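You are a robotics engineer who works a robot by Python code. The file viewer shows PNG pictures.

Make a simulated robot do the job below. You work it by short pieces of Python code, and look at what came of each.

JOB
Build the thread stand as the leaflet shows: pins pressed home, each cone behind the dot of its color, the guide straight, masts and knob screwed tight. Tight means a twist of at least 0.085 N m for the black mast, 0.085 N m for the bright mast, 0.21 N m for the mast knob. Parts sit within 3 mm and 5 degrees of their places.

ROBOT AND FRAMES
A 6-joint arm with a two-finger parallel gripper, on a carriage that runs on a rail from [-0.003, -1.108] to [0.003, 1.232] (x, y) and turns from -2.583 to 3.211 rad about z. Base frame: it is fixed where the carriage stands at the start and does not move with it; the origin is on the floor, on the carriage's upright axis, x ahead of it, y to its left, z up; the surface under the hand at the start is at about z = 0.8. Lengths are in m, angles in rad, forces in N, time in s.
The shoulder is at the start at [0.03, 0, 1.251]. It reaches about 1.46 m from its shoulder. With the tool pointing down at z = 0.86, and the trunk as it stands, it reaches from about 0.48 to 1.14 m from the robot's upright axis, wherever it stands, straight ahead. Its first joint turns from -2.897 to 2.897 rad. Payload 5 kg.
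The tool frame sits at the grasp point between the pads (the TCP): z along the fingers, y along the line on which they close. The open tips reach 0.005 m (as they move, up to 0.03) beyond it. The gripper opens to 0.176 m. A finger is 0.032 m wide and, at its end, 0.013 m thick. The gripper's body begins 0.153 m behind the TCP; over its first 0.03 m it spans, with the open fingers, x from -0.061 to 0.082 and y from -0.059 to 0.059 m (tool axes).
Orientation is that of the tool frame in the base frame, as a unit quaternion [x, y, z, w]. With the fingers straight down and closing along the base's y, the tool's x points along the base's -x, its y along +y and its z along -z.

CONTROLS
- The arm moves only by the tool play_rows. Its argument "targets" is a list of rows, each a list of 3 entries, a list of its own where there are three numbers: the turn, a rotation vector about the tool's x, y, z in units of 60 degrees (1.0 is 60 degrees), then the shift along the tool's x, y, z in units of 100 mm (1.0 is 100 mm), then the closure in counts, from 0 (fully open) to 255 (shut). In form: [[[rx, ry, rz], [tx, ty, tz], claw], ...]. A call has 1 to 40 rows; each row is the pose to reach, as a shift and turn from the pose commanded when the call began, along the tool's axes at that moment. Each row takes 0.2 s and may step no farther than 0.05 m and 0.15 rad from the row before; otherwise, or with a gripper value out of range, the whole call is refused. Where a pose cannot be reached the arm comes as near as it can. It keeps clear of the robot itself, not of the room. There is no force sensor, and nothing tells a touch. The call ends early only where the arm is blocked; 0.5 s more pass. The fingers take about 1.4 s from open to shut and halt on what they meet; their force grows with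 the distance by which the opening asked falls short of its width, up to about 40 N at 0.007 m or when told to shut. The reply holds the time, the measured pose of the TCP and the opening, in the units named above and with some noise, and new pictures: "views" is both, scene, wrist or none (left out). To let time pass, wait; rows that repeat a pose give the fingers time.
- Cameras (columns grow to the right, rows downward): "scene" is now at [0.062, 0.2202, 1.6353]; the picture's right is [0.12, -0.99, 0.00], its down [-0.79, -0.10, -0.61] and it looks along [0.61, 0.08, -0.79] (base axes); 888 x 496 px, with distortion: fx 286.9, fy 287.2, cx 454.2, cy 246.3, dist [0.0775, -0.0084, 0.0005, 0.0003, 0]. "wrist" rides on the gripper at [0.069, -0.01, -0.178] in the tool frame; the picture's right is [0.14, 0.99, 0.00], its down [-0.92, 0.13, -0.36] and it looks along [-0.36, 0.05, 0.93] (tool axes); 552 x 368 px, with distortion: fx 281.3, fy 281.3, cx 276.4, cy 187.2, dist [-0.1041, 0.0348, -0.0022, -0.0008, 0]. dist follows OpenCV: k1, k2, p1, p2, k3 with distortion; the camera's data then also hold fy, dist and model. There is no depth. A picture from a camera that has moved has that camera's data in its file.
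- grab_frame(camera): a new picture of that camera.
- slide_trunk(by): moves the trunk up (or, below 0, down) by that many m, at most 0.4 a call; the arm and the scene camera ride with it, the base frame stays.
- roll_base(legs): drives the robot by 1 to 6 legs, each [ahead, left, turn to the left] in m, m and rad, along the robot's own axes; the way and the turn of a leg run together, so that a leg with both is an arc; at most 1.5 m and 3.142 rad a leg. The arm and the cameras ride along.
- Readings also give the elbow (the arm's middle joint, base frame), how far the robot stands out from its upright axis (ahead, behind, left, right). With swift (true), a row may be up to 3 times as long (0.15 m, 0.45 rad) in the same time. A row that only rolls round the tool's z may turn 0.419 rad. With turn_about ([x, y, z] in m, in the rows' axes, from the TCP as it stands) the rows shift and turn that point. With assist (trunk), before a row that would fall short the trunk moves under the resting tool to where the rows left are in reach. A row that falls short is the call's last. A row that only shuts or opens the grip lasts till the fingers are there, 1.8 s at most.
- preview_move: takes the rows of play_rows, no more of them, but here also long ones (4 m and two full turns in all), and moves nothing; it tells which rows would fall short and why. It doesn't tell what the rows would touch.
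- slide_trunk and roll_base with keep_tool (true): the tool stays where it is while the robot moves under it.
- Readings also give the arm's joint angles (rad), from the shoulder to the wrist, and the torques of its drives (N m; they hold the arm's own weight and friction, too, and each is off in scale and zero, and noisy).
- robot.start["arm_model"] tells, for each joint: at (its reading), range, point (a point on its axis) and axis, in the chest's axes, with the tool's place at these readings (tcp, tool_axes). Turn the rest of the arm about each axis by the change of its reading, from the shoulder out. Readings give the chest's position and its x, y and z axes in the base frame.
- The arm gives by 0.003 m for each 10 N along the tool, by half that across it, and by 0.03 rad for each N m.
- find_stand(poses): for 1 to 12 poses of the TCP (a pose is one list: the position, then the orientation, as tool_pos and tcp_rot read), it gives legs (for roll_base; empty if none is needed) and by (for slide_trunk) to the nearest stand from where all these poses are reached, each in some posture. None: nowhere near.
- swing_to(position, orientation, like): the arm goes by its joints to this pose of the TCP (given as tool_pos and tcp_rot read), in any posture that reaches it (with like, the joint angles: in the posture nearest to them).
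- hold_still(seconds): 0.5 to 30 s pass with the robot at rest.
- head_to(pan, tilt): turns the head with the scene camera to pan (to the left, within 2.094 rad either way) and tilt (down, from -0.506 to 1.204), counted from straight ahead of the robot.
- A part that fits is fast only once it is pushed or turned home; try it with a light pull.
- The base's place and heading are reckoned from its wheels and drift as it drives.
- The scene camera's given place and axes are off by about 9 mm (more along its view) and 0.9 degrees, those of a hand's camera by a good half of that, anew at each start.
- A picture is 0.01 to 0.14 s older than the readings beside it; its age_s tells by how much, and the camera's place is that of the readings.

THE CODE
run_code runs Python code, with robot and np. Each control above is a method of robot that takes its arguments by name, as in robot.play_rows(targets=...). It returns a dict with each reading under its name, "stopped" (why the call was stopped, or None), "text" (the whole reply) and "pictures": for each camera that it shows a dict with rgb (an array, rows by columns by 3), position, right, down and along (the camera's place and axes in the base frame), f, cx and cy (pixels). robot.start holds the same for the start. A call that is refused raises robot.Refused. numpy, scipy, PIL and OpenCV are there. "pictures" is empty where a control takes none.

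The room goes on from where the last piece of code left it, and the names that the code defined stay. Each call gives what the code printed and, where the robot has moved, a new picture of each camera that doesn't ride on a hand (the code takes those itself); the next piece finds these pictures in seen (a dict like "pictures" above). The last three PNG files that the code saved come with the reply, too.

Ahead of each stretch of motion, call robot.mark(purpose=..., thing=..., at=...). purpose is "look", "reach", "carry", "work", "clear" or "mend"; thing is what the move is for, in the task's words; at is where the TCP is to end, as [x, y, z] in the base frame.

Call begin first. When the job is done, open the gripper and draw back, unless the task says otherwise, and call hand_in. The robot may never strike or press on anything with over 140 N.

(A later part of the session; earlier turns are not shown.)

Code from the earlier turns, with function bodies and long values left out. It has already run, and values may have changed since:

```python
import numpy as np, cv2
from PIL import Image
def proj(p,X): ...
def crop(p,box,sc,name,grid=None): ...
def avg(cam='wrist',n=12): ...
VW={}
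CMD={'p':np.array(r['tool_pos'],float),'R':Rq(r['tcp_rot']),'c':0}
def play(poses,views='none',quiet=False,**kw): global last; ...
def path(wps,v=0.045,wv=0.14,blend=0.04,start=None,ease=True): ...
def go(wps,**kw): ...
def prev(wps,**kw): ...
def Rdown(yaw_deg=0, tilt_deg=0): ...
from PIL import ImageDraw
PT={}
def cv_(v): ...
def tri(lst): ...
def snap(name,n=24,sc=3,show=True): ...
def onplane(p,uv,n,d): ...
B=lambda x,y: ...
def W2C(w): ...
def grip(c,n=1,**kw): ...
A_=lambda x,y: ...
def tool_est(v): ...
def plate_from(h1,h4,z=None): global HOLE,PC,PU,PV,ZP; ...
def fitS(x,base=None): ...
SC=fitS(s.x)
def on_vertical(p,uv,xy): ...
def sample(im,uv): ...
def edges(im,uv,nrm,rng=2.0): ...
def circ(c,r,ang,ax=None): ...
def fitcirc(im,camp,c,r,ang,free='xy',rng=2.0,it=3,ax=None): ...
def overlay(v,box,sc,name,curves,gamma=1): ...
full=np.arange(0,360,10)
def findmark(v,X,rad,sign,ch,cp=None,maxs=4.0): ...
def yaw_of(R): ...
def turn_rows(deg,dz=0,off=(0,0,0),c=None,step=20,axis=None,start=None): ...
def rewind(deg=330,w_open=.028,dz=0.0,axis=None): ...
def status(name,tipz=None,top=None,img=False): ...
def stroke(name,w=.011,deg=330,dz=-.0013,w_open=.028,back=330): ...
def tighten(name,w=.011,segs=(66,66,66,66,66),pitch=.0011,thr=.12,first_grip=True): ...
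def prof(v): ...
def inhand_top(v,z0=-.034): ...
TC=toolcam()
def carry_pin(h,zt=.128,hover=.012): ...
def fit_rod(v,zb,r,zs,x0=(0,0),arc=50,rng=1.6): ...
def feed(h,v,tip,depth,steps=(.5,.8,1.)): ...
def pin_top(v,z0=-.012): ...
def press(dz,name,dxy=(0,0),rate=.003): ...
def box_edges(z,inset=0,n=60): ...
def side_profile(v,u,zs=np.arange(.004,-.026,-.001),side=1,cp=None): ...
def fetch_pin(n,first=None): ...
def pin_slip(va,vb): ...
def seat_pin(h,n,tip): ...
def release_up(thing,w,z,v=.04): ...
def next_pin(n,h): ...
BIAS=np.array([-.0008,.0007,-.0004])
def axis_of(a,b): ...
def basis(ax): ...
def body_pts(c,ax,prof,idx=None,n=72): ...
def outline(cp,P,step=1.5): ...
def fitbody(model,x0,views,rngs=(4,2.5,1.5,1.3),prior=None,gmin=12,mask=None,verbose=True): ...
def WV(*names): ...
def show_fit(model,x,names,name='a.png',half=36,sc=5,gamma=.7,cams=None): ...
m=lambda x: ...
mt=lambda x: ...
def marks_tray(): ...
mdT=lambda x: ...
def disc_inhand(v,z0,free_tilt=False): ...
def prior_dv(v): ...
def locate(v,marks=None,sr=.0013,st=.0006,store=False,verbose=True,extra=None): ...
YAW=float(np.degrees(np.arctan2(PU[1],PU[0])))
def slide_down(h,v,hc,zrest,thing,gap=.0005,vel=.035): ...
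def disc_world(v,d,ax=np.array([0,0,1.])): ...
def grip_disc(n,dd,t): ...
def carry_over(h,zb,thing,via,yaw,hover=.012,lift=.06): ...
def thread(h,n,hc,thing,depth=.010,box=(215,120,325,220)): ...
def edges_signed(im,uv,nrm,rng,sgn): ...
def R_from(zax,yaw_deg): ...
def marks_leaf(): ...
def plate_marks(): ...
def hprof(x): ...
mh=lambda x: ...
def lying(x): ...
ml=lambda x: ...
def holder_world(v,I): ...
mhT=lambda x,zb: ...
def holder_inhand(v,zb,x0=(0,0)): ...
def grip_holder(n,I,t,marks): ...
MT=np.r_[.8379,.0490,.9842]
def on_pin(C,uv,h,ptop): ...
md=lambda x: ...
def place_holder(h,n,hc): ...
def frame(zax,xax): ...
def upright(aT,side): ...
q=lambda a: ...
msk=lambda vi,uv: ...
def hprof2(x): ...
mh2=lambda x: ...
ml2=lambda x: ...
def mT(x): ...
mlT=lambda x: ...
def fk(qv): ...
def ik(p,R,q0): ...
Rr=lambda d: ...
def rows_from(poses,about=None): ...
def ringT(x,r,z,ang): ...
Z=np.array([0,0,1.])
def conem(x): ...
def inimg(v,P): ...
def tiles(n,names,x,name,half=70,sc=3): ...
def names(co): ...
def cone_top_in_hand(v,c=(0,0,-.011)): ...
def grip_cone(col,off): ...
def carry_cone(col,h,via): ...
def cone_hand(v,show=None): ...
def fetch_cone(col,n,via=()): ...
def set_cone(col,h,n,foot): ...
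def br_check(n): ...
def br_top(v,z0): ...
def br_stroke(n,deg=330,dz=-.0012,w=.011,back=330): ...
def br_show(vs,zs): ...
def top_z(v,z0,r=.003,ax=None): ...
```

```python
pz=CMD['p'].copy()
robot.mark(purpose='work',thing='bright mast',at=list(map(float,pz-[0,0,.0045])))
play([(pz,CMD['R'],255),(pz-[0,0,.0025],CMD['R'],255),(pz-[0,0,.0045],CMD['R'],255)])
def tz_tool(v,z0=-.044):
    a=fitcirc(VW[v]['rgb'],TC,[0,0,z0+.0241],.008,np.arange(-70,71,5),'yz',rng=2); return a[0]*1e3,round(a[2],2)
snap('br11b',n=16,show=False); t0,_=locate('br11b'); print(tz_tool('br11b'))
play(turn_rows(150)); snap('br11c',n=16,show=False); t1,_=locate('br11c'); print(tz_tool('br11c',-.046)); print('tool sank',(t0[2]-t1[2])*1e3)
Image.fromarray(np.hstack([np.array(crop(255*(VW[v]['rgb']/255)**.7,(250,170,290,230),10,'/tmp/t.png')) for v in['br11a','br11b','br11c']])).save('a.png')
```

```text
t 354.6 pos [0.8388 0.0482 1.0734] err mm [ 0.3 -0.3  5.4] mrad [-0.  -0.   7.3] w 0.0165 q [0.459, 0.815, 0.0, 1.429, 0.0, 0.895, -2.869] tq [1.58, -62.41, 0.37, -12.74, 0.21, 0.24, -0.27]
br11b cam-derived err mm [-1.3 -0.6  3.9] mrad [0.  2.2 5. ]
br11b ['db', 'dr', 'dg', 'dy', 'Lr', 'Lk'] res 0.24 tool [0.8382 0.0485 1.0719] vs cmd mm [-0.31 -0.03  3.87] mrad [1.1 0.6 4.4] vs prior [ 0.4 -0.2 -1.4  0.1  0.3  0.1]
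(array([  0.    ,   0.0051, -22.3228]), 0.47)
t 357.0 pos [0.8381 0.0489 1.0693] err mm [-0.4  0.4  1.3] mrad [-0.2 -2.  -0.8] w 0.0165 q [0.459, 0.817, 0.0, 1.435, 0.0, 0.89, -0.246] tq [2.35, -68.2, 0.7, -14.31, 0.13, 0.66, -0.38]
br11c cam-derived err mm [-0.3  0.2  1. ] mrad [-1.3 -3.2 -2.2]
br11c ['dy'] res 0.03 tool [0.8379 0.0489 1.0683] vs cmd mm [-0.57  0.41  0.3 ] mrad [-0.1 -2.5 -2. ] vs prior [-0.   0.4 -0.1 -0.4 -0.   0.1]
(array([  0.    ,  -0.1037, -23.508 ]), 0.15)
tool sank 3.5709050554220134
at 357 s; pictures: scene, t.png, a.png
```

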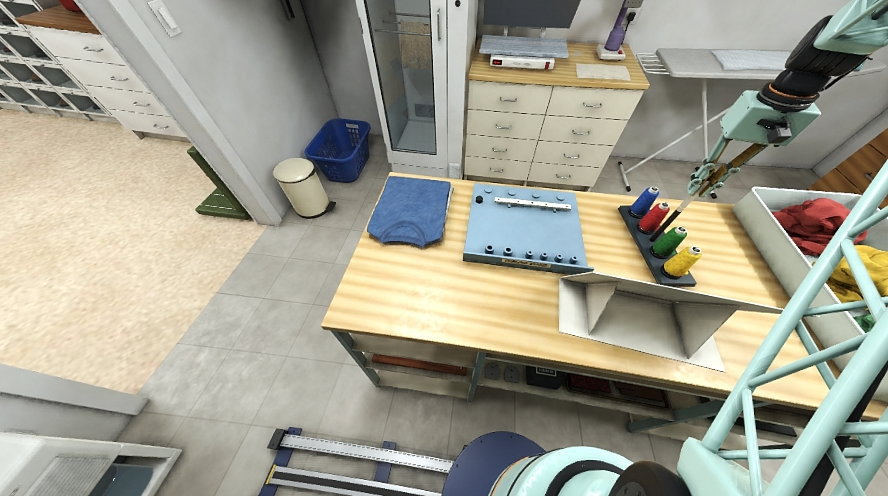

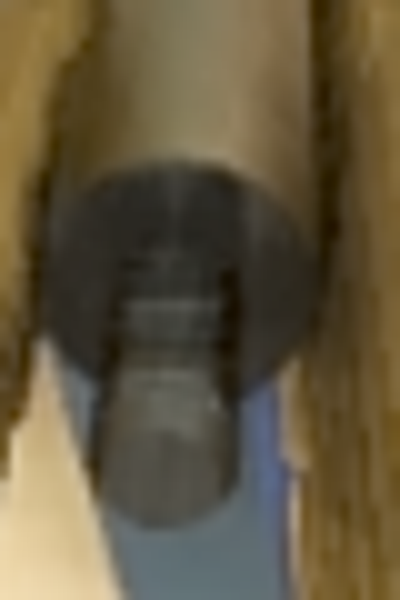

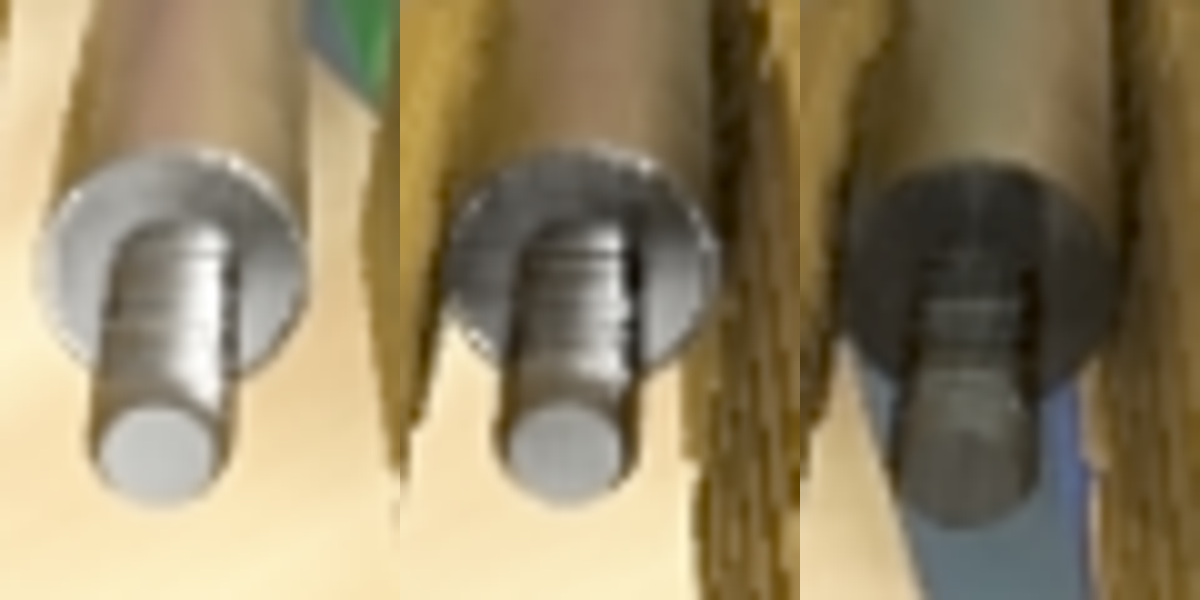

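```python
release_up('bright mast',.044,1.17)
snap('br12',n=24,sc=2); t,R=locate('br12'); VW['Sbr12']=avg('scene',16)
def cone_tops(): return {h:np.r_[HOLE[h][:2],.9406] for h in HOLE}
def mstud(x): return body_pts(np.array([x[0],x[1],x[2]]),Z,[(.003,0),(.004,-.001),(.004,-.012)])
obs=[]
for v,z_ in(('br11a',1.1161),('br12',1.1155)):
    w_,r__,e_=top_z(v,z_); print(v,w_,r__,e_); obs.append((v,proj(cv_(v),w_).ravel()))
BT=tri(obs); print('tri',BT)
br_show(['br11a','br12'],[BT[2],BT[2]])
Is=crop(255*(VW['Sbr12']['rgb']/255)**.7,(690,160,730,200),20,'b.png'); d=ImageDraw.Draw(Is)
for P_ in (circ(BT,.004,full),circ(BT-[0,0,.024],.008,full)):
    for u in proj(SC,P_): X_,Y_=(u[0]-690+.5)*20,(u[1]-160+.5)*20; d.ellipse([X_-1,Y_-1,X_+1,Y_+1],fill=(255,0,255))
Is.save('b.png')
```

```text
br12 cam-derived err mm [-1.  -0.8 -0. ] mrad [-1.7 -2.4 -3.2]
br12 ['dr', 'dy'] res 0.06 tool [0.838  0.0484 1.0671] vs cmd mm [-0.46 -0.11 -0.86] mrad [ 0.4 -3.  -2.8] vs prior [ 0.6 -0.4 -0.3  0.3  0.6  0.1]
br11a [0.8379 0.049  1.1161] 3.09 0.33
br12 [0.8379 0.049  1.1145] 3.51 0.46
tri [0.8376 0.0492 1.1153]
at 358 s; pictures: scene, t.png, a.png, b.png
```

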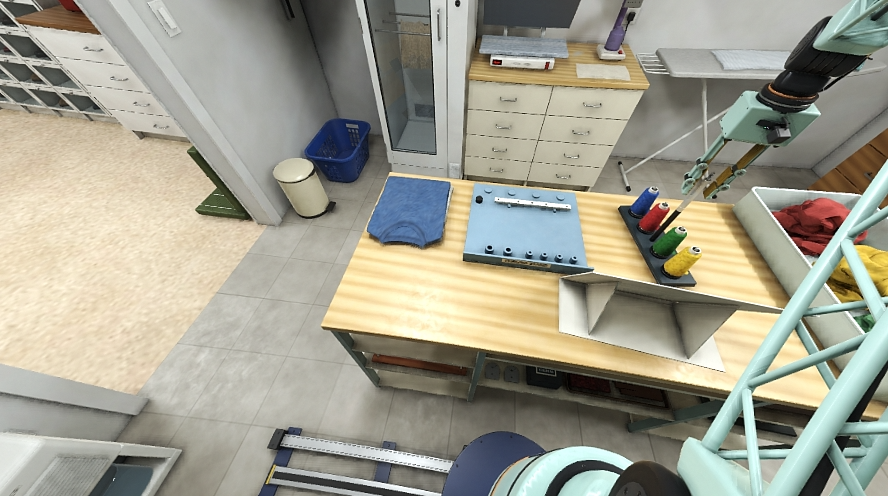

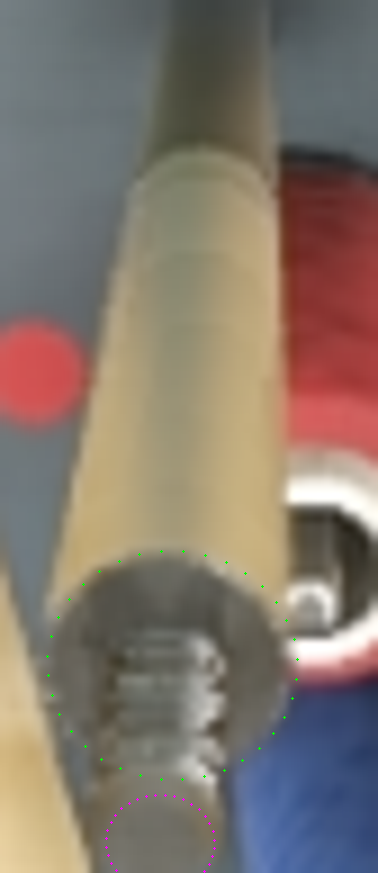

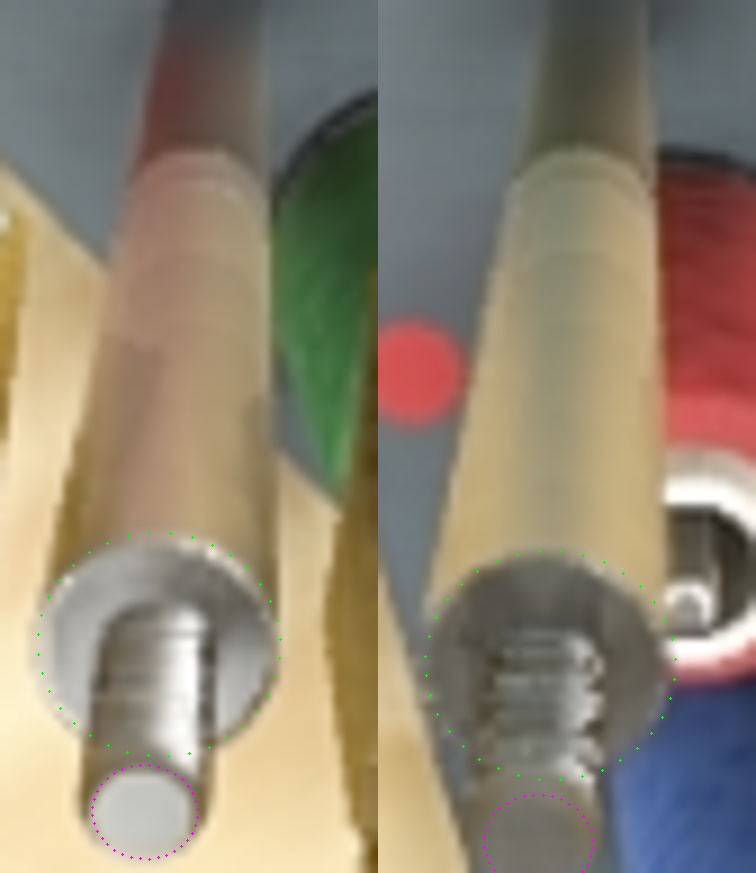

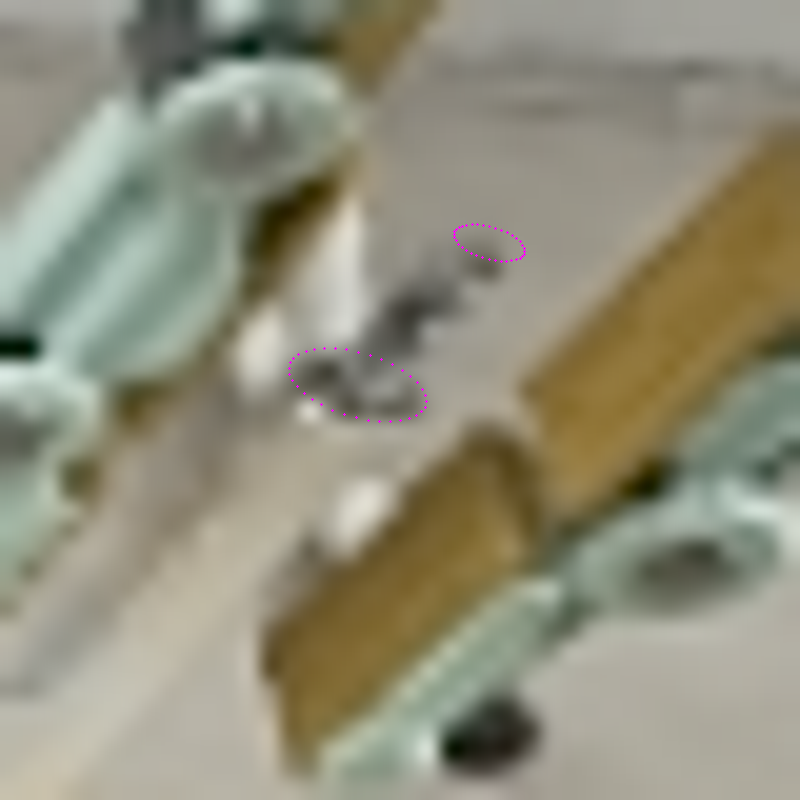

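```python
BT=np.array([.8377,.0491,1.1142])
pz=CMD['p'].copy(); gg=np.r_[PT['g3'][:2],.8435]-BIAS+[0,.0005,0]
wps=[(np.r_[pz[:2],1.175],None,None),(np.array([.87,.15,1.16]),Rdown(12),None),(gg+[0,0,.075],Rdown(89.8),W2C(.044)),(gg+[0,0,.035],None,None)]
ps=path(wps,blend=.03)+[(gg+[0,0,dz],Rdown(89.8),W2C(.044)) for dz in(.018,.006,0)]
print(len(ps),robot.preview_move(targets=rows_from(ps))['text'])
for p_,R_,c__ in ps[:7]: print(np.round(p_,3),round(yaw_of(R_)))
robot.mark(purpose='reach',thing='guide',at=list(map(float,gg)))
play(ps); snap('gu0',n=20,sc=2)
M_={n:(PT[n],.0038,-1,None) for n in('g1','g2','g3','g4','g5')}
t,R=locate('gu0',marks=M_); print([np.round(R.inv().apply(PT[n]-t)*1e3,1) for n in M_])
```

```text
20 every row is in reach
[0.838 0.048 1.092] -12
[0.838 0.048 1.137] -12
[0.842 0.061 1.17 ] -10
[0.852 0.092 1.169] -2
[0.862 0.125 1.164] 6
[0.872 0.158 1.152] 14
[0.882 0.19  1.129] 22
t 362.2 pos [0.967  0.4637 0.8441] err mm [-0.9 -1.   0.2] mrad [0.  2.8 0.7] w 0.0438 q [-0.017, 1.098, 0.0, 1.342, -0.003, 0.703, -1.543] tq [1.96, -77.99, 0.94, -13.56, 0.2, 0.5, -0.22]
gu0 cam-derived err mm [-1.6 -0.6  0.1] mrad [0.2 2.6 0. ]
gu0 ['g2', 'g3', 'g4', 'g5'] res 0.62 tool [0.9672 0.4637 0.8427] vs cmd mm [-0.71 -0.98 -1.18] mrad [ 0.5  2.4 -1.2] vs prior [-0.3 -0.  -1.1  0.4 -0.3 -0.4]
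[array([133.9,   0.2,  17. ]), array([54. ,  0.5, 16.8]), array([-1.2,  0.1, 17.3]), array([-56.2,   0.2,  17.2]), array([-136.1,    0.6,   16.8])]
at 362 s; pictures: scene, w.png
```

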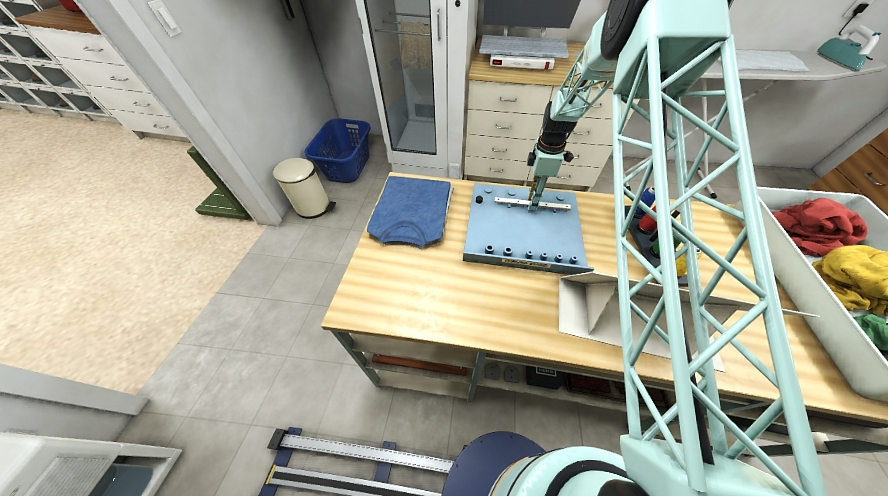

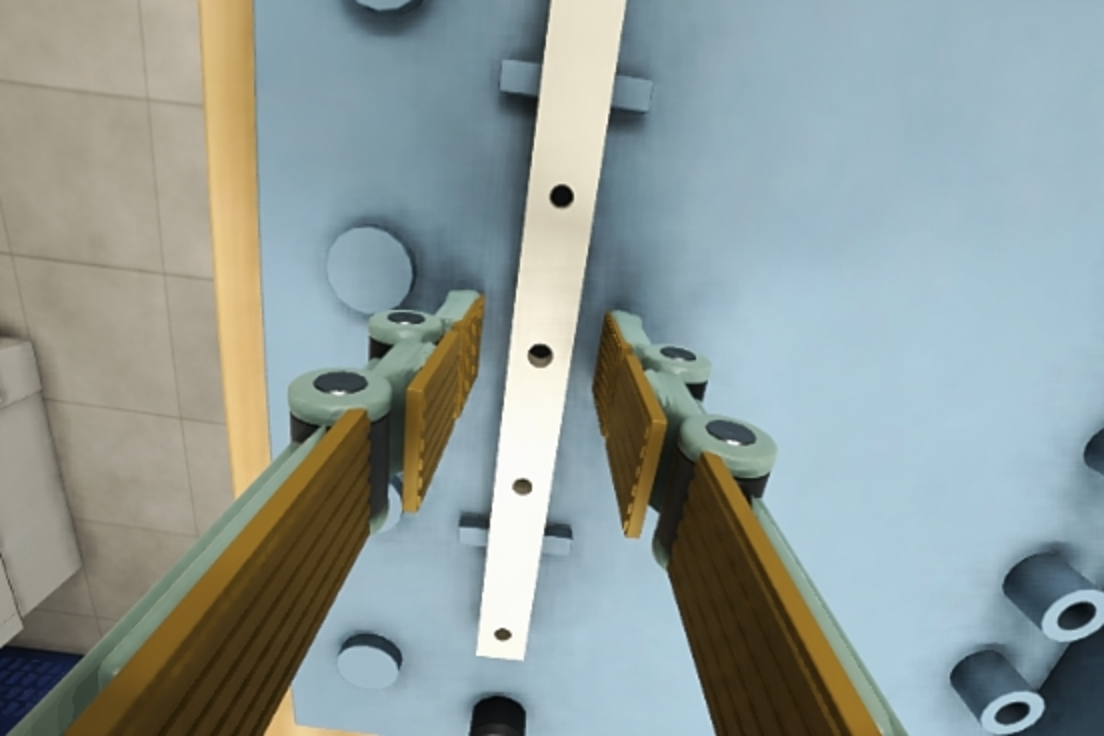

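```python
gp=CMD['p']+CMD['R'].apply([-.001,.0003,0])
robot.mark(purpose='reach',thing='guide',at=list(map(float,gp)))
play([(gp,CMD['R'],W2C(.032)),(gp,CMD['R'],W2C(.013))])
snap('gu1',n=16,show=False)
def guide_hand(v,z0=.0172):
    im=VW[v]['rgb']; out=[]
    for x_,r__ in((.055,.004),(0,.0045),(-.055,.004),(-.135,.004)):
        a=fitcirc(im,TC,[x_-.0005,0,z0],r__,full,'xyr',rng=2.0); a=fitcirc(im,TC,a[0],a[1],full,'xyr',rng=1.2); out.append(a); print(np.round(a[0]*1e3,2),round(a[1]*1e3,2),round(a[2],2))
    return out
gh=guide_hand('gu1')
if .019<last['gripper_width']<.025:
    tg=np.r_[BT[:2],BT[2]+.012+.0272]-BIAS
    wps=[(gp+[0,0,.07],None,None),(np.array([.905,.30,1.09]),Rdown(50),None),(np.array([.845,.115,1.175]),Rdown(YAW+4),None),(tg+[0,0,.016],Rdown(YAW),None),(tg,None,None)]
    prev(wps,blend=.04)
    robot.mark(purpose='carry',thing='guide',at=list(map(float,tg)))
    go(wps,blend=.04)
    snap('gu2',n=24,sc=2); t,R=locate('gu2'); VW['Sgu2']=avg('scene',12); gh=guide_hand('gu2')
```

```text
t 363.1 pos [0.9664 0.4646 0.8441] err mm [-1.2 -1.1  0.2] mrad [0.  2.8 0.7] w 0.0223 q [-0.019, 1.098, 0.0, 1.344, -0.003, 0.702, -1.541] tq [1.28, -78.4, 1.63, -12.99, 0.13, 0.36, -0.29]
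gu1 cam-derived err mm [-1.2  0.3 -0.6] mrad [-1.2 -0.8  0.3]
[54.84 -0.31 17.2 ] 3.69 0.08
[-0.38 -0.18 17.2 ] 4.48 0.05
[-55.39  -0.02  17.2 ] 3.8 0.06
[-135.4     0.17   17.2 ] 3.69 0.08
15 every row is in reach
t 366.6 pos [0.8379 0.047  1.1558] err mm [-0.6 -1.4  2. ] mrad [-3.5 -6.3  1. ] w 0.0223 q [0.459, 0.745, 0.0, 1.381, -0.003, 1.011, -0.611] tq [1.54, -68.18, 2.26, -16.62, 0.12, 0.39, -0.21]
gu2 cam-derived err mm [ 0.1 -0.   1.5] mrad [-4.4 -5.9  1.3]
gu2 ['dr', 'dg', 'dy', 'Lr'] res 0.24 tool [0.8379 0.048  1.1547] vs cmd mm [-0.55 -0.44  0.91] mrad [-3.6 -6.1  1. ] vs prior [-0.3  0.3  0.2 -0.5  0.1  0.1]
[54.67 -0.32 17.2 ] 3.81 0.07
[-1.05 -1.09 17.2 ] 3.79 0.43
[-55.63   0.02  17.2 ] 3.59 0.14
[-135.42    0.18   17.2 ] 3.63 0.09
at 367 s; pictures: scene, w.png
```

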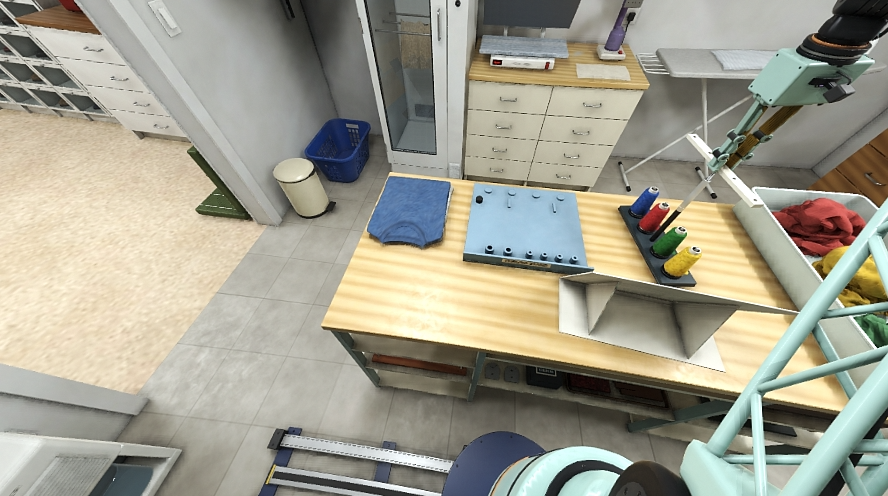

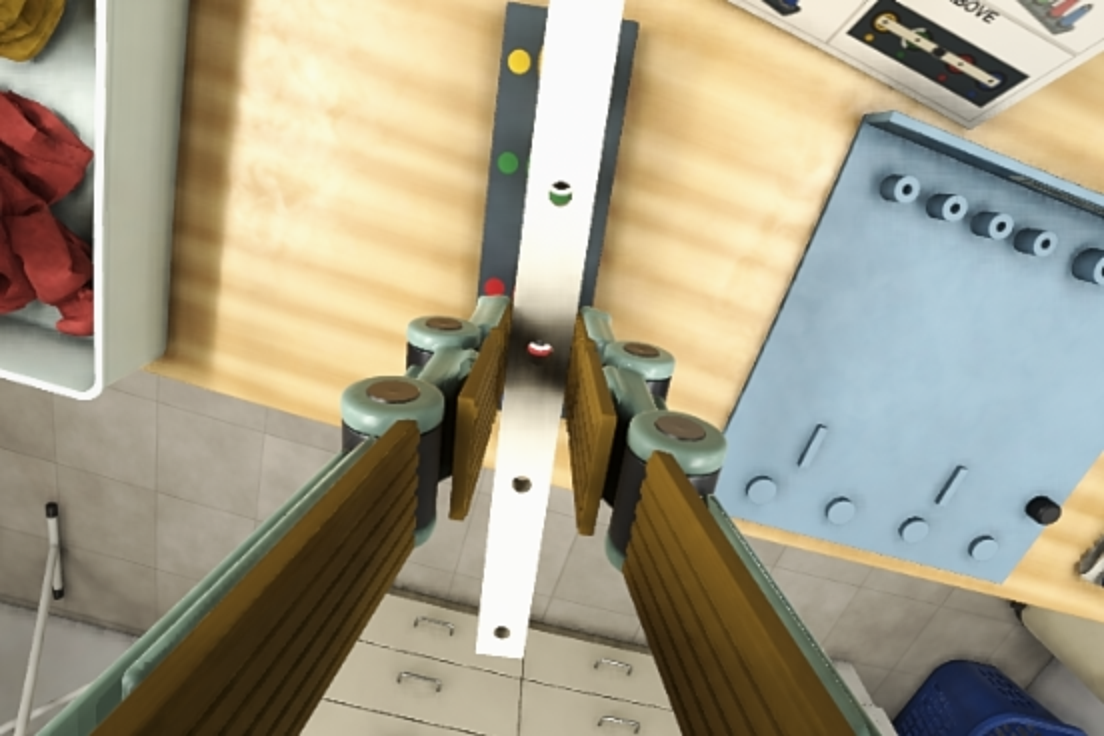

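```python
GH=np.array([-.0004,-.0002,.0272])
e=BT-(t+R.apply(GH)); print(e*1e3)
pz=CMD['p'].copy(); tg=pz+e+[0,0,.0015]
robot.mark(purpose='carry',thing='guide',at=list(map(float,tg)))
play([(pz+np.r_[e[:2],e[2]*.45],CMD['R'],CMD['c']),(tg,CMD['R'],CMD['c'])])
def gu_check(n):
    snap(n,n=20,show=False); t,R=locate(n); print('stud-hole mm',(BT-(t+R.apply(GH)))*1e3)
    overlay(n,(250,155,290,195),18,'a.png',[proj(TC,circ(GH-[0,0,.01],.0045,full)),proj(TC,circ(GH,.0045,full)),proj(cv_(n),circ(BT,.003,full))],.6)
    return t,R
t,R=gu_check('gu3')
```

```text
[ -0.8402   1.3758 -13.3134]
t 367.5 pos [0.8365 0.05   1.1428] err mm [-1.2  0.2  0.8] mrad [-3.7 -4.3  1. ] w 0.0223 q [0.459, 0.752, 0.0, 1.396, -0.002, 0.99, -0.611] tq [1.82, -69.65, 1.26, -15.98, 0.17, 0.4, -0.27]
gu3 cam-derived err mm [-1.   0.1  1.4] mrad [-4.  -5.7  2.9]
gu3 ['dr', 'dg', 'dy', 'Lr'] res 1.0 tool [0.8367 0.0505 1.1424] vs cmd mm [-0.92  0.71  0.42] mrad [-3.4 -5.8  1.6] vs prior [-0.2 -0.5  0.1  0.   0.4  0.2]
stud-hole mm [ 0.3775 -1.1589 -1.0085]
at 367 s; pictures: scene, a.png
```

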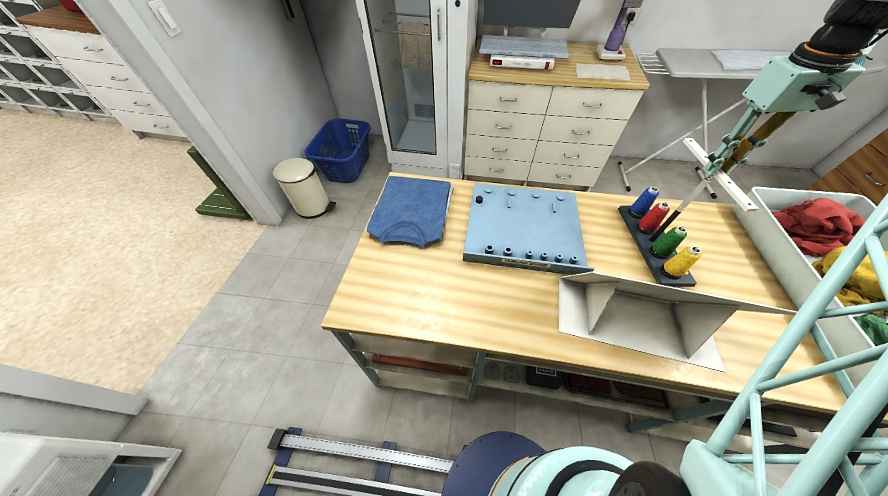

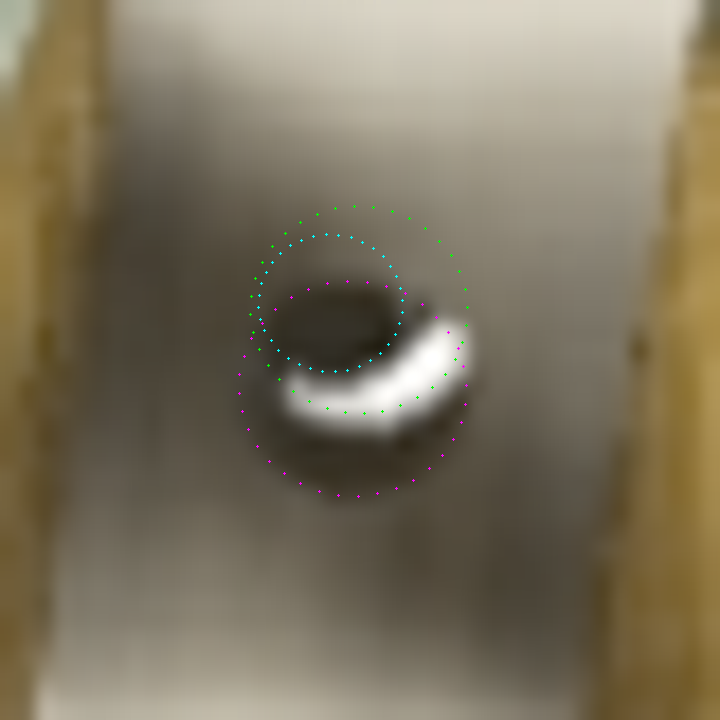

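```python
GH=np.array([-.0004,-.0002,.0252])
pz=CMD['p'].copy(); e=np.array([.0003,-.0009,0]); tg=pz+e+[0,0,-.009]
robot.mark(purpose='carry',thing='guide',at=list(map(float,tg)))
play([(pz+e+[0,0,dz],CMD['R'],CMD['c']) for dz in(-.0015,-.004,-.0065,-.009)])
def gu_check(n):
    snap(n,n=20,show=False); t,R=locate(n); print('stud-hole mm',(BT-(t+R.apply(GH)))*1e3)
    overlay(n,(250,155,290,195),18,'a.png',[proj(TC,circ(GH-[0,0,.008],.0045,full)),proj(TC,circ(GH,.0045,full)),proj(cv_(n),circ(BT,.003,full))],.6)
    return t,R
t,R=gu_check('gu4'); gh=guide_hand('gu4')
```

```text
t 368.6 pos [0.838  0.048  1.1334] err mm [ 0.  -0.9  0.4] mrad [-3.7 -4.3  1. ] w 0.0223 q [0.459, 0.761, 0.0, 1.398, -0.002, 0.977, -0.611] tq [1.93, -69.85, 1.58, -17.31, 0.08, 0.41, -0.29]
gu4 cam-derived err mm [-0.6 -0.6  1.8] mrad [-3.7 -4.6  0.1]
gu4 ['dr', 'dg', 'dy', 'Lr'] res 1.43 tool [0.8379 0.0492 1.1332] vs cmd mm [-0.03  0.36  0.23] mrad [-2.9 -5.6  1. ] vs prior [ 0.2 -0.8  0.8  0.1  0.9  0. ]
stud-hole mm [-0.7967  0.0697  6.184 ]
[54.65 -0.35 17.2 ] 3.79 0.07
[-0.31 -0.09 17.2 ] 4.57 0.08
[-55.72   0.03  17.2 ] 3.55 0.2
[-135.41    0.2    17.2 ] 3.64 0.09
at 369 s; pictures: scene, a.png
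```

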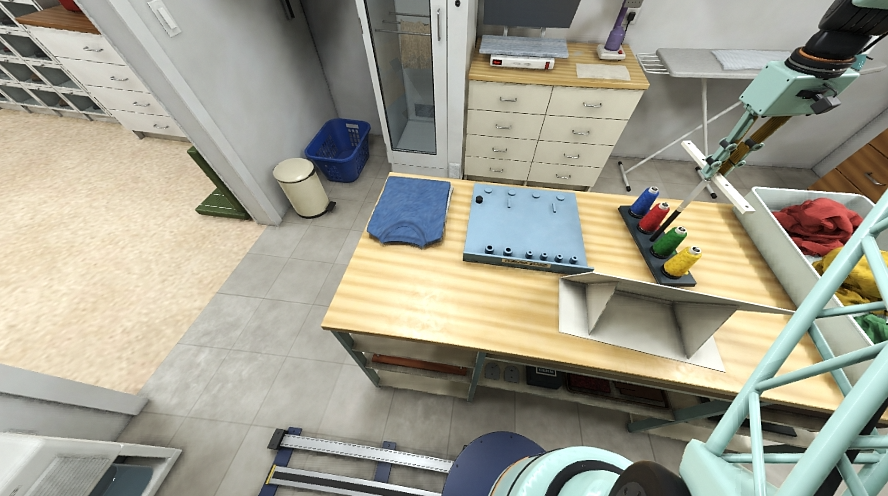

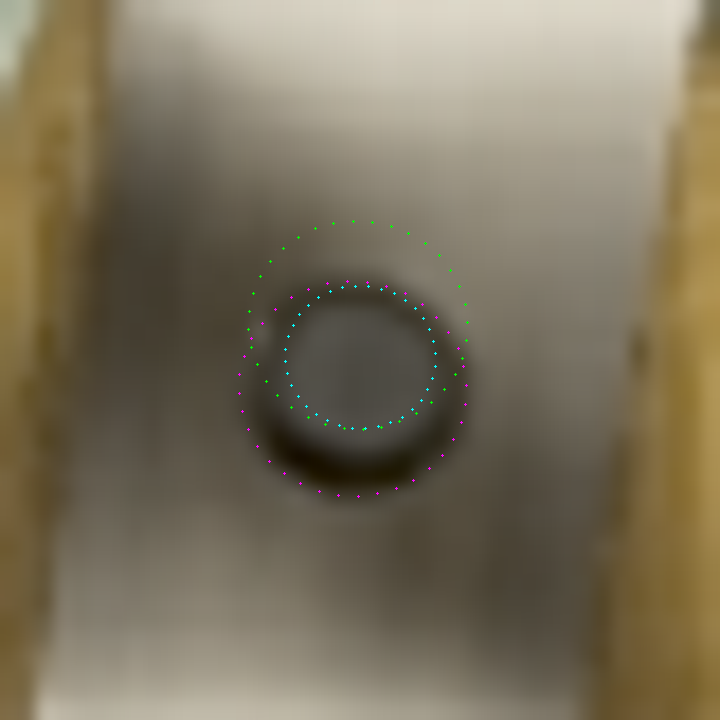

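```python
pz=CMD['p'].copy(); tg=pz+[-.0002,0,-.0185]
robot.mark(purpose='carry',thing='guide',at=list(map(float,tg)))
play([(pz+(tg-pz)*f_,CMD['R'],CMD['c']) for f_ in(.25,.55,.85,1)])
snap('gu5',n=20,sc=2); t,R=locate('gu5'); print('stud-hole mm',(BT-(t+R.apply(GH)))*1e3); gh=guide_hand('gu5')
W_=[t+R.apply(a[0]) for a in gh]; print('guide yaw',np.degrees(np.arctan2(*(W_[3]-W_[0])[1::-1])),YAW,W_)
```

```text
t 369.6 pos [0.8368 0.0482 1.1174] err mm [-1.  -0.7  2.9] mrad [-3.7 -4.3  1. ] w 0.0223 q [0.459, 0.773, 0.0, 1.41, -0.002, 0.953, -0.613] tq [2.26, -63.2, 1.11, -13.72, 0.3, 0.2, -0.19]
gu5 cam-derived err mm [-0.4  0.4  3.3] mrad [-4.6 -5.2  1.5]
gu5 ['dg', 'dy', 'Lr'] res 0.1 tool [0.8371 0.0491 1.1166] vs cmd mm [-0.61  0.24  2.16] mrad [-3.3 -4.9  0.6] vs prior [ 0.2  0.1 -0.2 -0.1  0.2 -0. ]
stud-hole mm [ 0.0009  0.2064 22.7498]
[54.63 -0.28 17.2 ] 3.76 0.16
[ 0.36  0.56 17.2 ] 3.65 0.35
[-55.71   0.02  17.2 ] 3.56 0.21
[-135.41    0.2    17.2 ] 3.65 0.09
guide yaw 9.071125906997663 8.887479429223736 [array([0.7833, 0.0403, 1.0992]), array([0.8368, 0.0496, 1.0994]), array([0.8923, 0.0577, 1.0997]), array([0.971 , 0.0703, 1.1   ])]
at 370 s; pictures: scene, w.png
```

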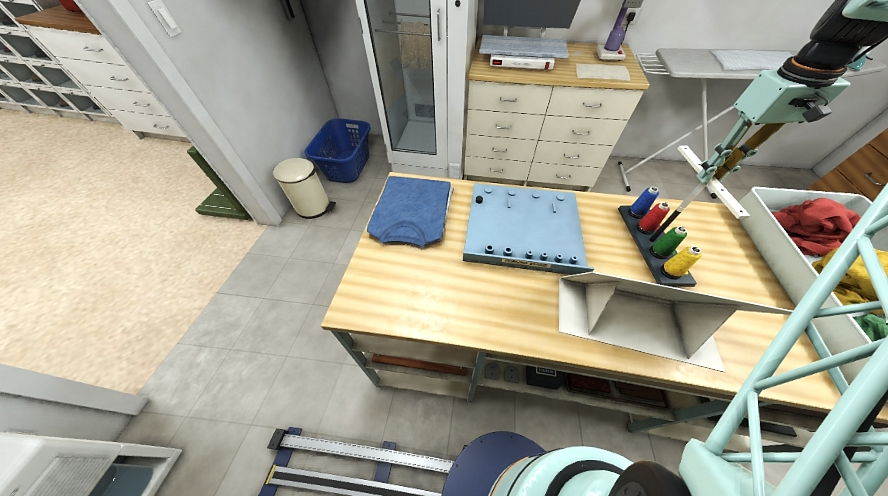

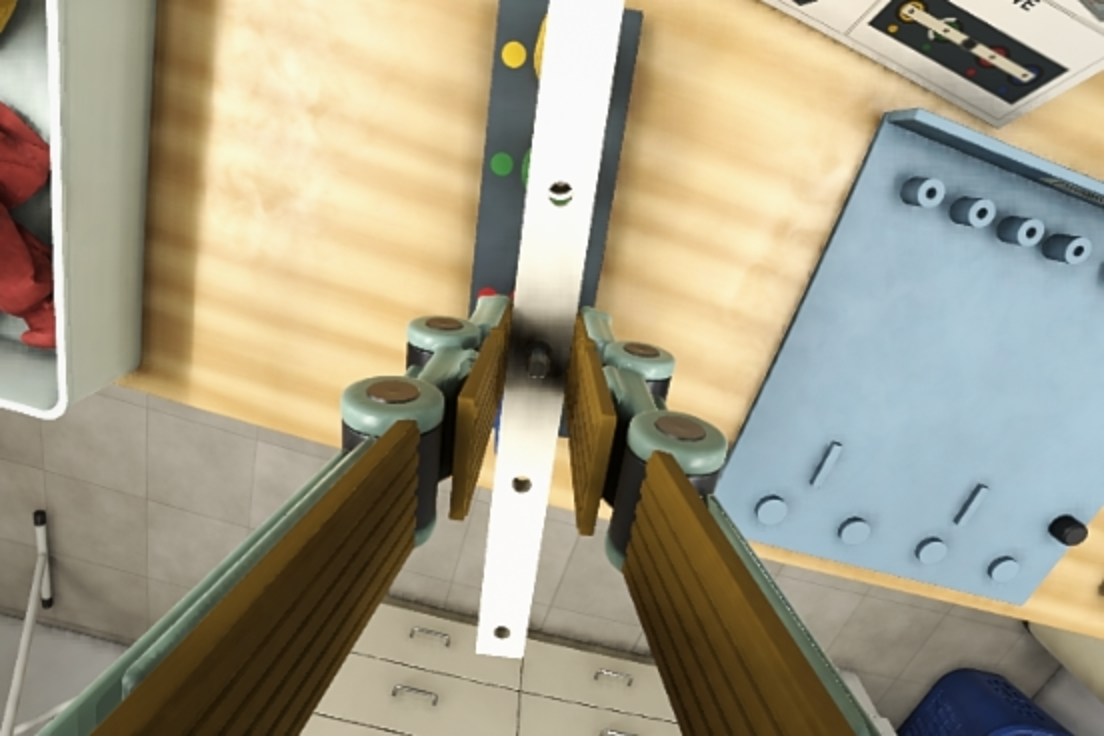

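```python
pz=CMD['p'].copy()
robot.mark(purpose='clear',thing='guide',at=list(map(float,pz+[0,0,.002])))
play([(pz+[0,0,.0015],CMD['R'],W2C(.024)),(pz+[0,0,.002],CMD['R'],W2C(.046))])
snap('gu6',n=20,show=False); t,R=locate('gu6')
ZGT=1.0993
def guide_yaw(v,guess=YAW,show=None):
    cp=cv_(v); im=VW[v]['rgb']; P_=[];U_=[]
    d_=np.array([np.cos(np.radians(guess)),np.sin(np.radians(guess)),0]); cs=[]
    for u_ in(-.135,-.055,.055,.135):
        c=np.r_[BT[:2],ZGT]+d_*u_
        if not inimg(v,circ(c,.006,full)): continue
        a=fitcirc(im,cp,c,.0038,full,'xy',rng=2.5); a=fitcirc(im,cp,a[0],.0038,full,'xyr',rng=1.2)
        cs.append(proj(cp,circ(a[0],a[1],full)))
        w_=(a[0]-np.r_[BT[:2],ZGT])*np.sign(u_); print('  hole',u_,'r',round(a[1]*1e3,2),'res',round(a[2],2),'dist',round(np.linalg.norm(w_)*1e3,1),'yaw off',round(np.degrees(np.arctan2(w_[1],w_[0]))-YAW,2))
    if show: overlay(v,(0,0,552,368),2,show,cs,.9)
guide_yaw('gu6',show='w.png')
def knobm(x,n=72): return body_pts(np.array([x[0],x[1],0]),Z,[(x[2],.8085),(x[2],x[3])])
xk=fitbody(knobm,[.966,.676,.0145,.828],WV('br0','i4a','i2a','bk1','cra'),rngs=(5,3,2,1.4))
show_fit(knobm,xk,['br0','i4a','i4b','i3a','i3b'],'a.png',half=30,sc=5)
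show_fit(knobm,xk,['d3a','d4a','d4b','i2a','cra'],'b.png',half=30,sc=5)
```

```text
t 370.3 pos [0.8363 0.0494 1.1169] err mm [-1.5  0.5  0.4] mrad [-3.7 -4.3  1. ] w 0.0457 q [0.459, 0.773, 0.0, 1.412, -0.002, 0.951, -0.613] tq [2.03, -69.62, 1.79, -15.07, 0.31, 0.3, -0.32]
gu6 cam-derived err mm [-1.1 -1.5 -0.2] mrad [-3.5 -4.   2.6]
gu6 ['dr', 'dg', 'dy', 'Lr'] res 0.22 tool [0.8371 0.0489 1.1158] vs cmd mm [-0.7  -0.02 -0.64] mrad [-2.7 -5.3  0.3] vs prior [ 0.2 -0.8 -1.1  0.4  0.3  0.2]
  hole -0.055 r 3.79 res 0.12 dist 55.0 yaw off 0.72
  hole 0.055 r 3.57 res 0.12 dist 55.5 yaw off -0.32
  hole 0.135 r 3.66 res 0.07 dist 135.2 yaw off -0.02
fit [0.9633 0.6788 0.0145 0.8252] med res 0.22 n 432
at 370 s; pictures: scene, a.png, t.png, b.png
```

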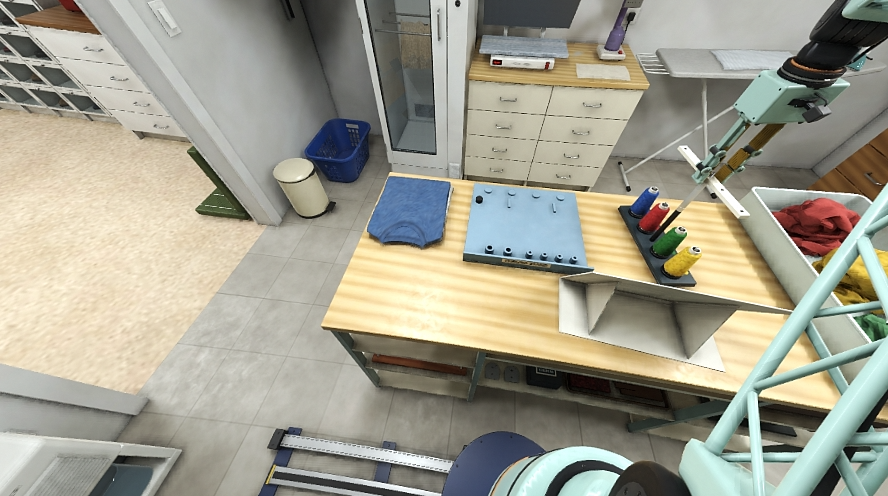

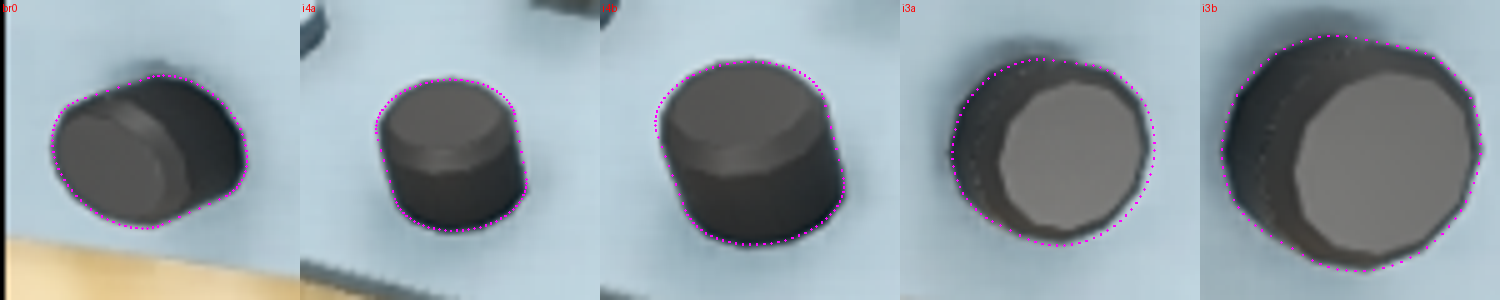

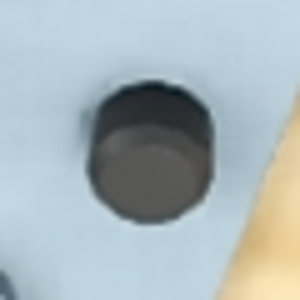

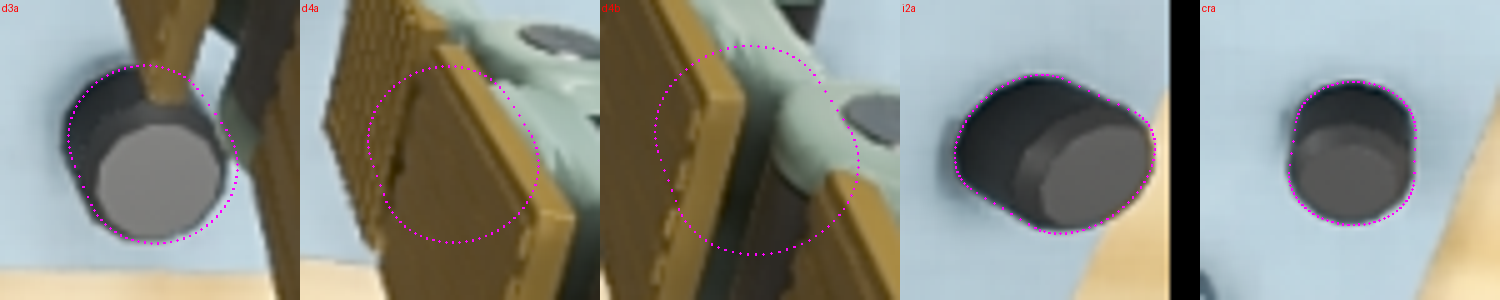

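```python
def knob12(x):
    a=np.radians(x[4]*1e3+np.arange(12)*30.); ring=np.c_[np.cos(a),np.sin(a),0*a]
    return np.concatenate([np.array([x[0],x[1],z_])+ring*r__ for r__,z_ in((x[2],.8085),(x[2],x[3]))])
def knobtop(x):
    a=np.radians(x[3]*1e3+np.arange(12)*30.); ring=np.c_[np.cos(a),np.sin(a),0*a]
    return np.array([x[0],x[1],.8285])+ring*x[2]
for ph in(0,.010,.020):
    xt=fitbody(knobtop,[.9633,.6788,.012,ph],WV('i3b'),rngs=(2.5,1.6,1.2),gmin=4); print(xt[3]*1e3%30)
for ph in(0,.010,.020):
    x12=fitbody(knob12,[.9633,.6788,.0148,.825,ph],WV('i3b','i4b','br0','cra'),rngs=(2.5,1.6,1.2)); print(x12[4]*1e3%30)
show_fit(knobtop,xt,['i3b','i3a','d3a'],'a.png',half=30,sc=7); show_fit(knob12,x12,['i3b','i4b','br0'],'b.png',half=30,sc=7)
```

```text
fit [0.9624 0.6788 0.0122 0.0041] med res 0.51 n 74
4.123165619428099
fit [0.9626 0.6789 0.0121 0.0131] med res 0.4 n 73
13.12469753480639
fit [0.9626 0.679  0.0122 0.0139] med res 0.37 n 72
13.888065616908408
fit [0.9633 0.6786 0.0148 0.8253 0.0093] med res 0.26 n 285
9.337055802909639
fit [0.9632 0.6787 0.0148 0.8252 0.0131] med res 0.17 n 287
13.061541633338424
fit [0.9632 0.6786 0.0148 0.8251 0.0136] med res 0.17 n 287
13.640489369776432
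at 370 s; pictures: a.png, t.png, b.png
```

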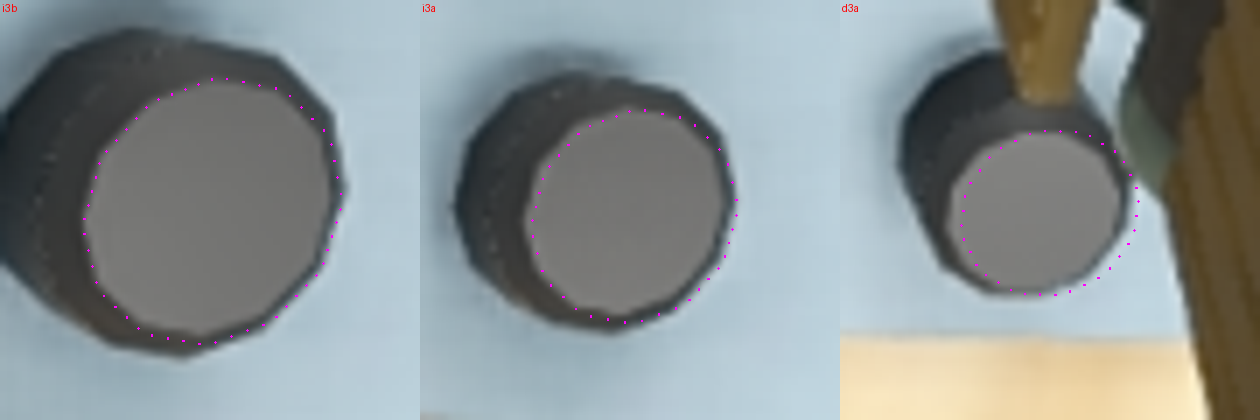

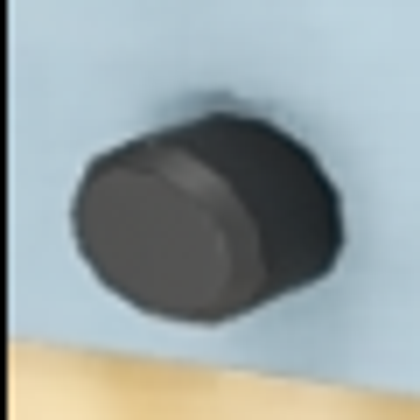

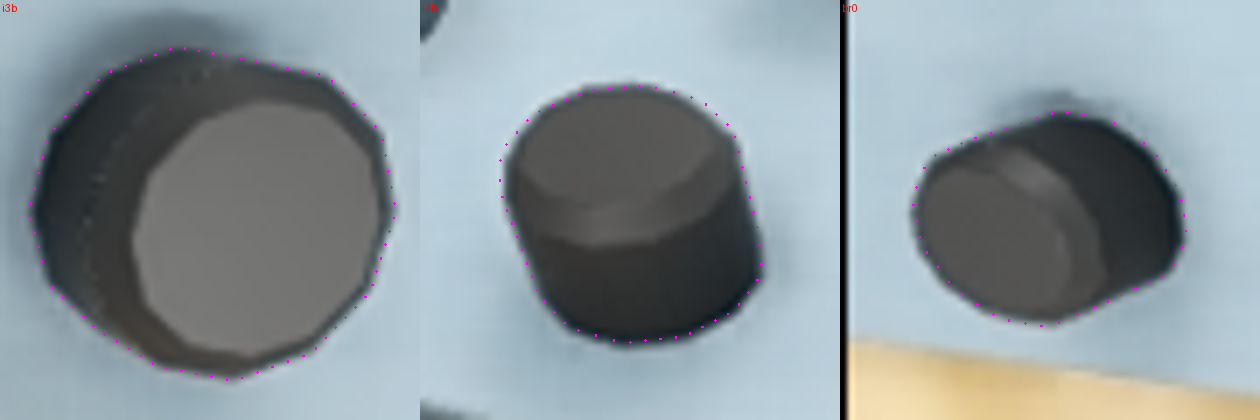

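```python
pz=CMD['p'].copy(); gk=np.r_[x12[:2],.8437]-BIAS+[0,.0005,0]
wps=[(np.r_[pz[:2],1.185],None,None),(np.array([.855,.15,1.17]),Rdown(18),None),(gk+[0,0,.085],Rdown(88.5),W2C(.048)),(gk+[0,0,.04],None,None)]
ps=path(wps,blend=.025)+[(gk+[0,0,dz],Rdown(88.5),W2C(.048)) for dz in(.02,.006,0)]
print(len(ps),robot.preview_move(targets=rows_from(ps))['text'])
for p_,R_,c__ in ps[:6]: print(np.round(p_,3),round(yaw_of(R_)))
robot.mark(purpose='reach',thing='mast knob',at=list(map(float,gk)))
play(ps); snap('kn0',n=20,sc=2)
def knob_hand(v,x0=(0,0,.0148,.0),zb=.0348,show='a.png',mask=None,gmin=8):
    def m(x):
        a=np.radians(x[3]*1e3+15+np.arange(12)*30.); ring=np.c_[np.cos(a),np.sin(a),0*a]
        return np.concatenate([np.array([x[0],x[1],z_])+ring*x[2] for z_ in(zb,zb-.0167)])
    x_=fitbody(m,x0,[(VW[v]['rgb'],TC)],rngs=(3,2,1.4),mask=mask,gmin=gmin)
    if show: overlay(v,(235,130,305,205),10,show,[outline(TC,m(x_),2)[3]],.6)
    return x_
xk0=knob_hand('kn0')
```

```text
22 every row is in reach
[0.838 0.049 1.141] 9
[0.84  0.059 1.18 ] 10
[0.847 0.102 1.177] 14
[0.854 0.145 1.17 ] 18
[0.862 0.185 1.154] 23
[0.87  0.225 1.136] 28
t 375.0 pos [0.9628 0.6778 0.8444] err mm [-1.2 -0.6  0.3] mrad [-2.8  2.9  0.7] w 0.0476 q [-0.243, 1.129, 0.0, 1.255, -0.005, 0.761, -1.295] tq [2.73, -80.78, 1.6, -14.41, 0.05, 0.42, -0.34]
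kn0 cam-derived err mm [-0.2  0.7 -0.7] mrad [-2.9  3.1  1.2]
fit [-0.0006 -0.0002  0.0148  0.0004] med res 0.09 n 80
at 375 s; pictures: scene, w.png, a.png
```

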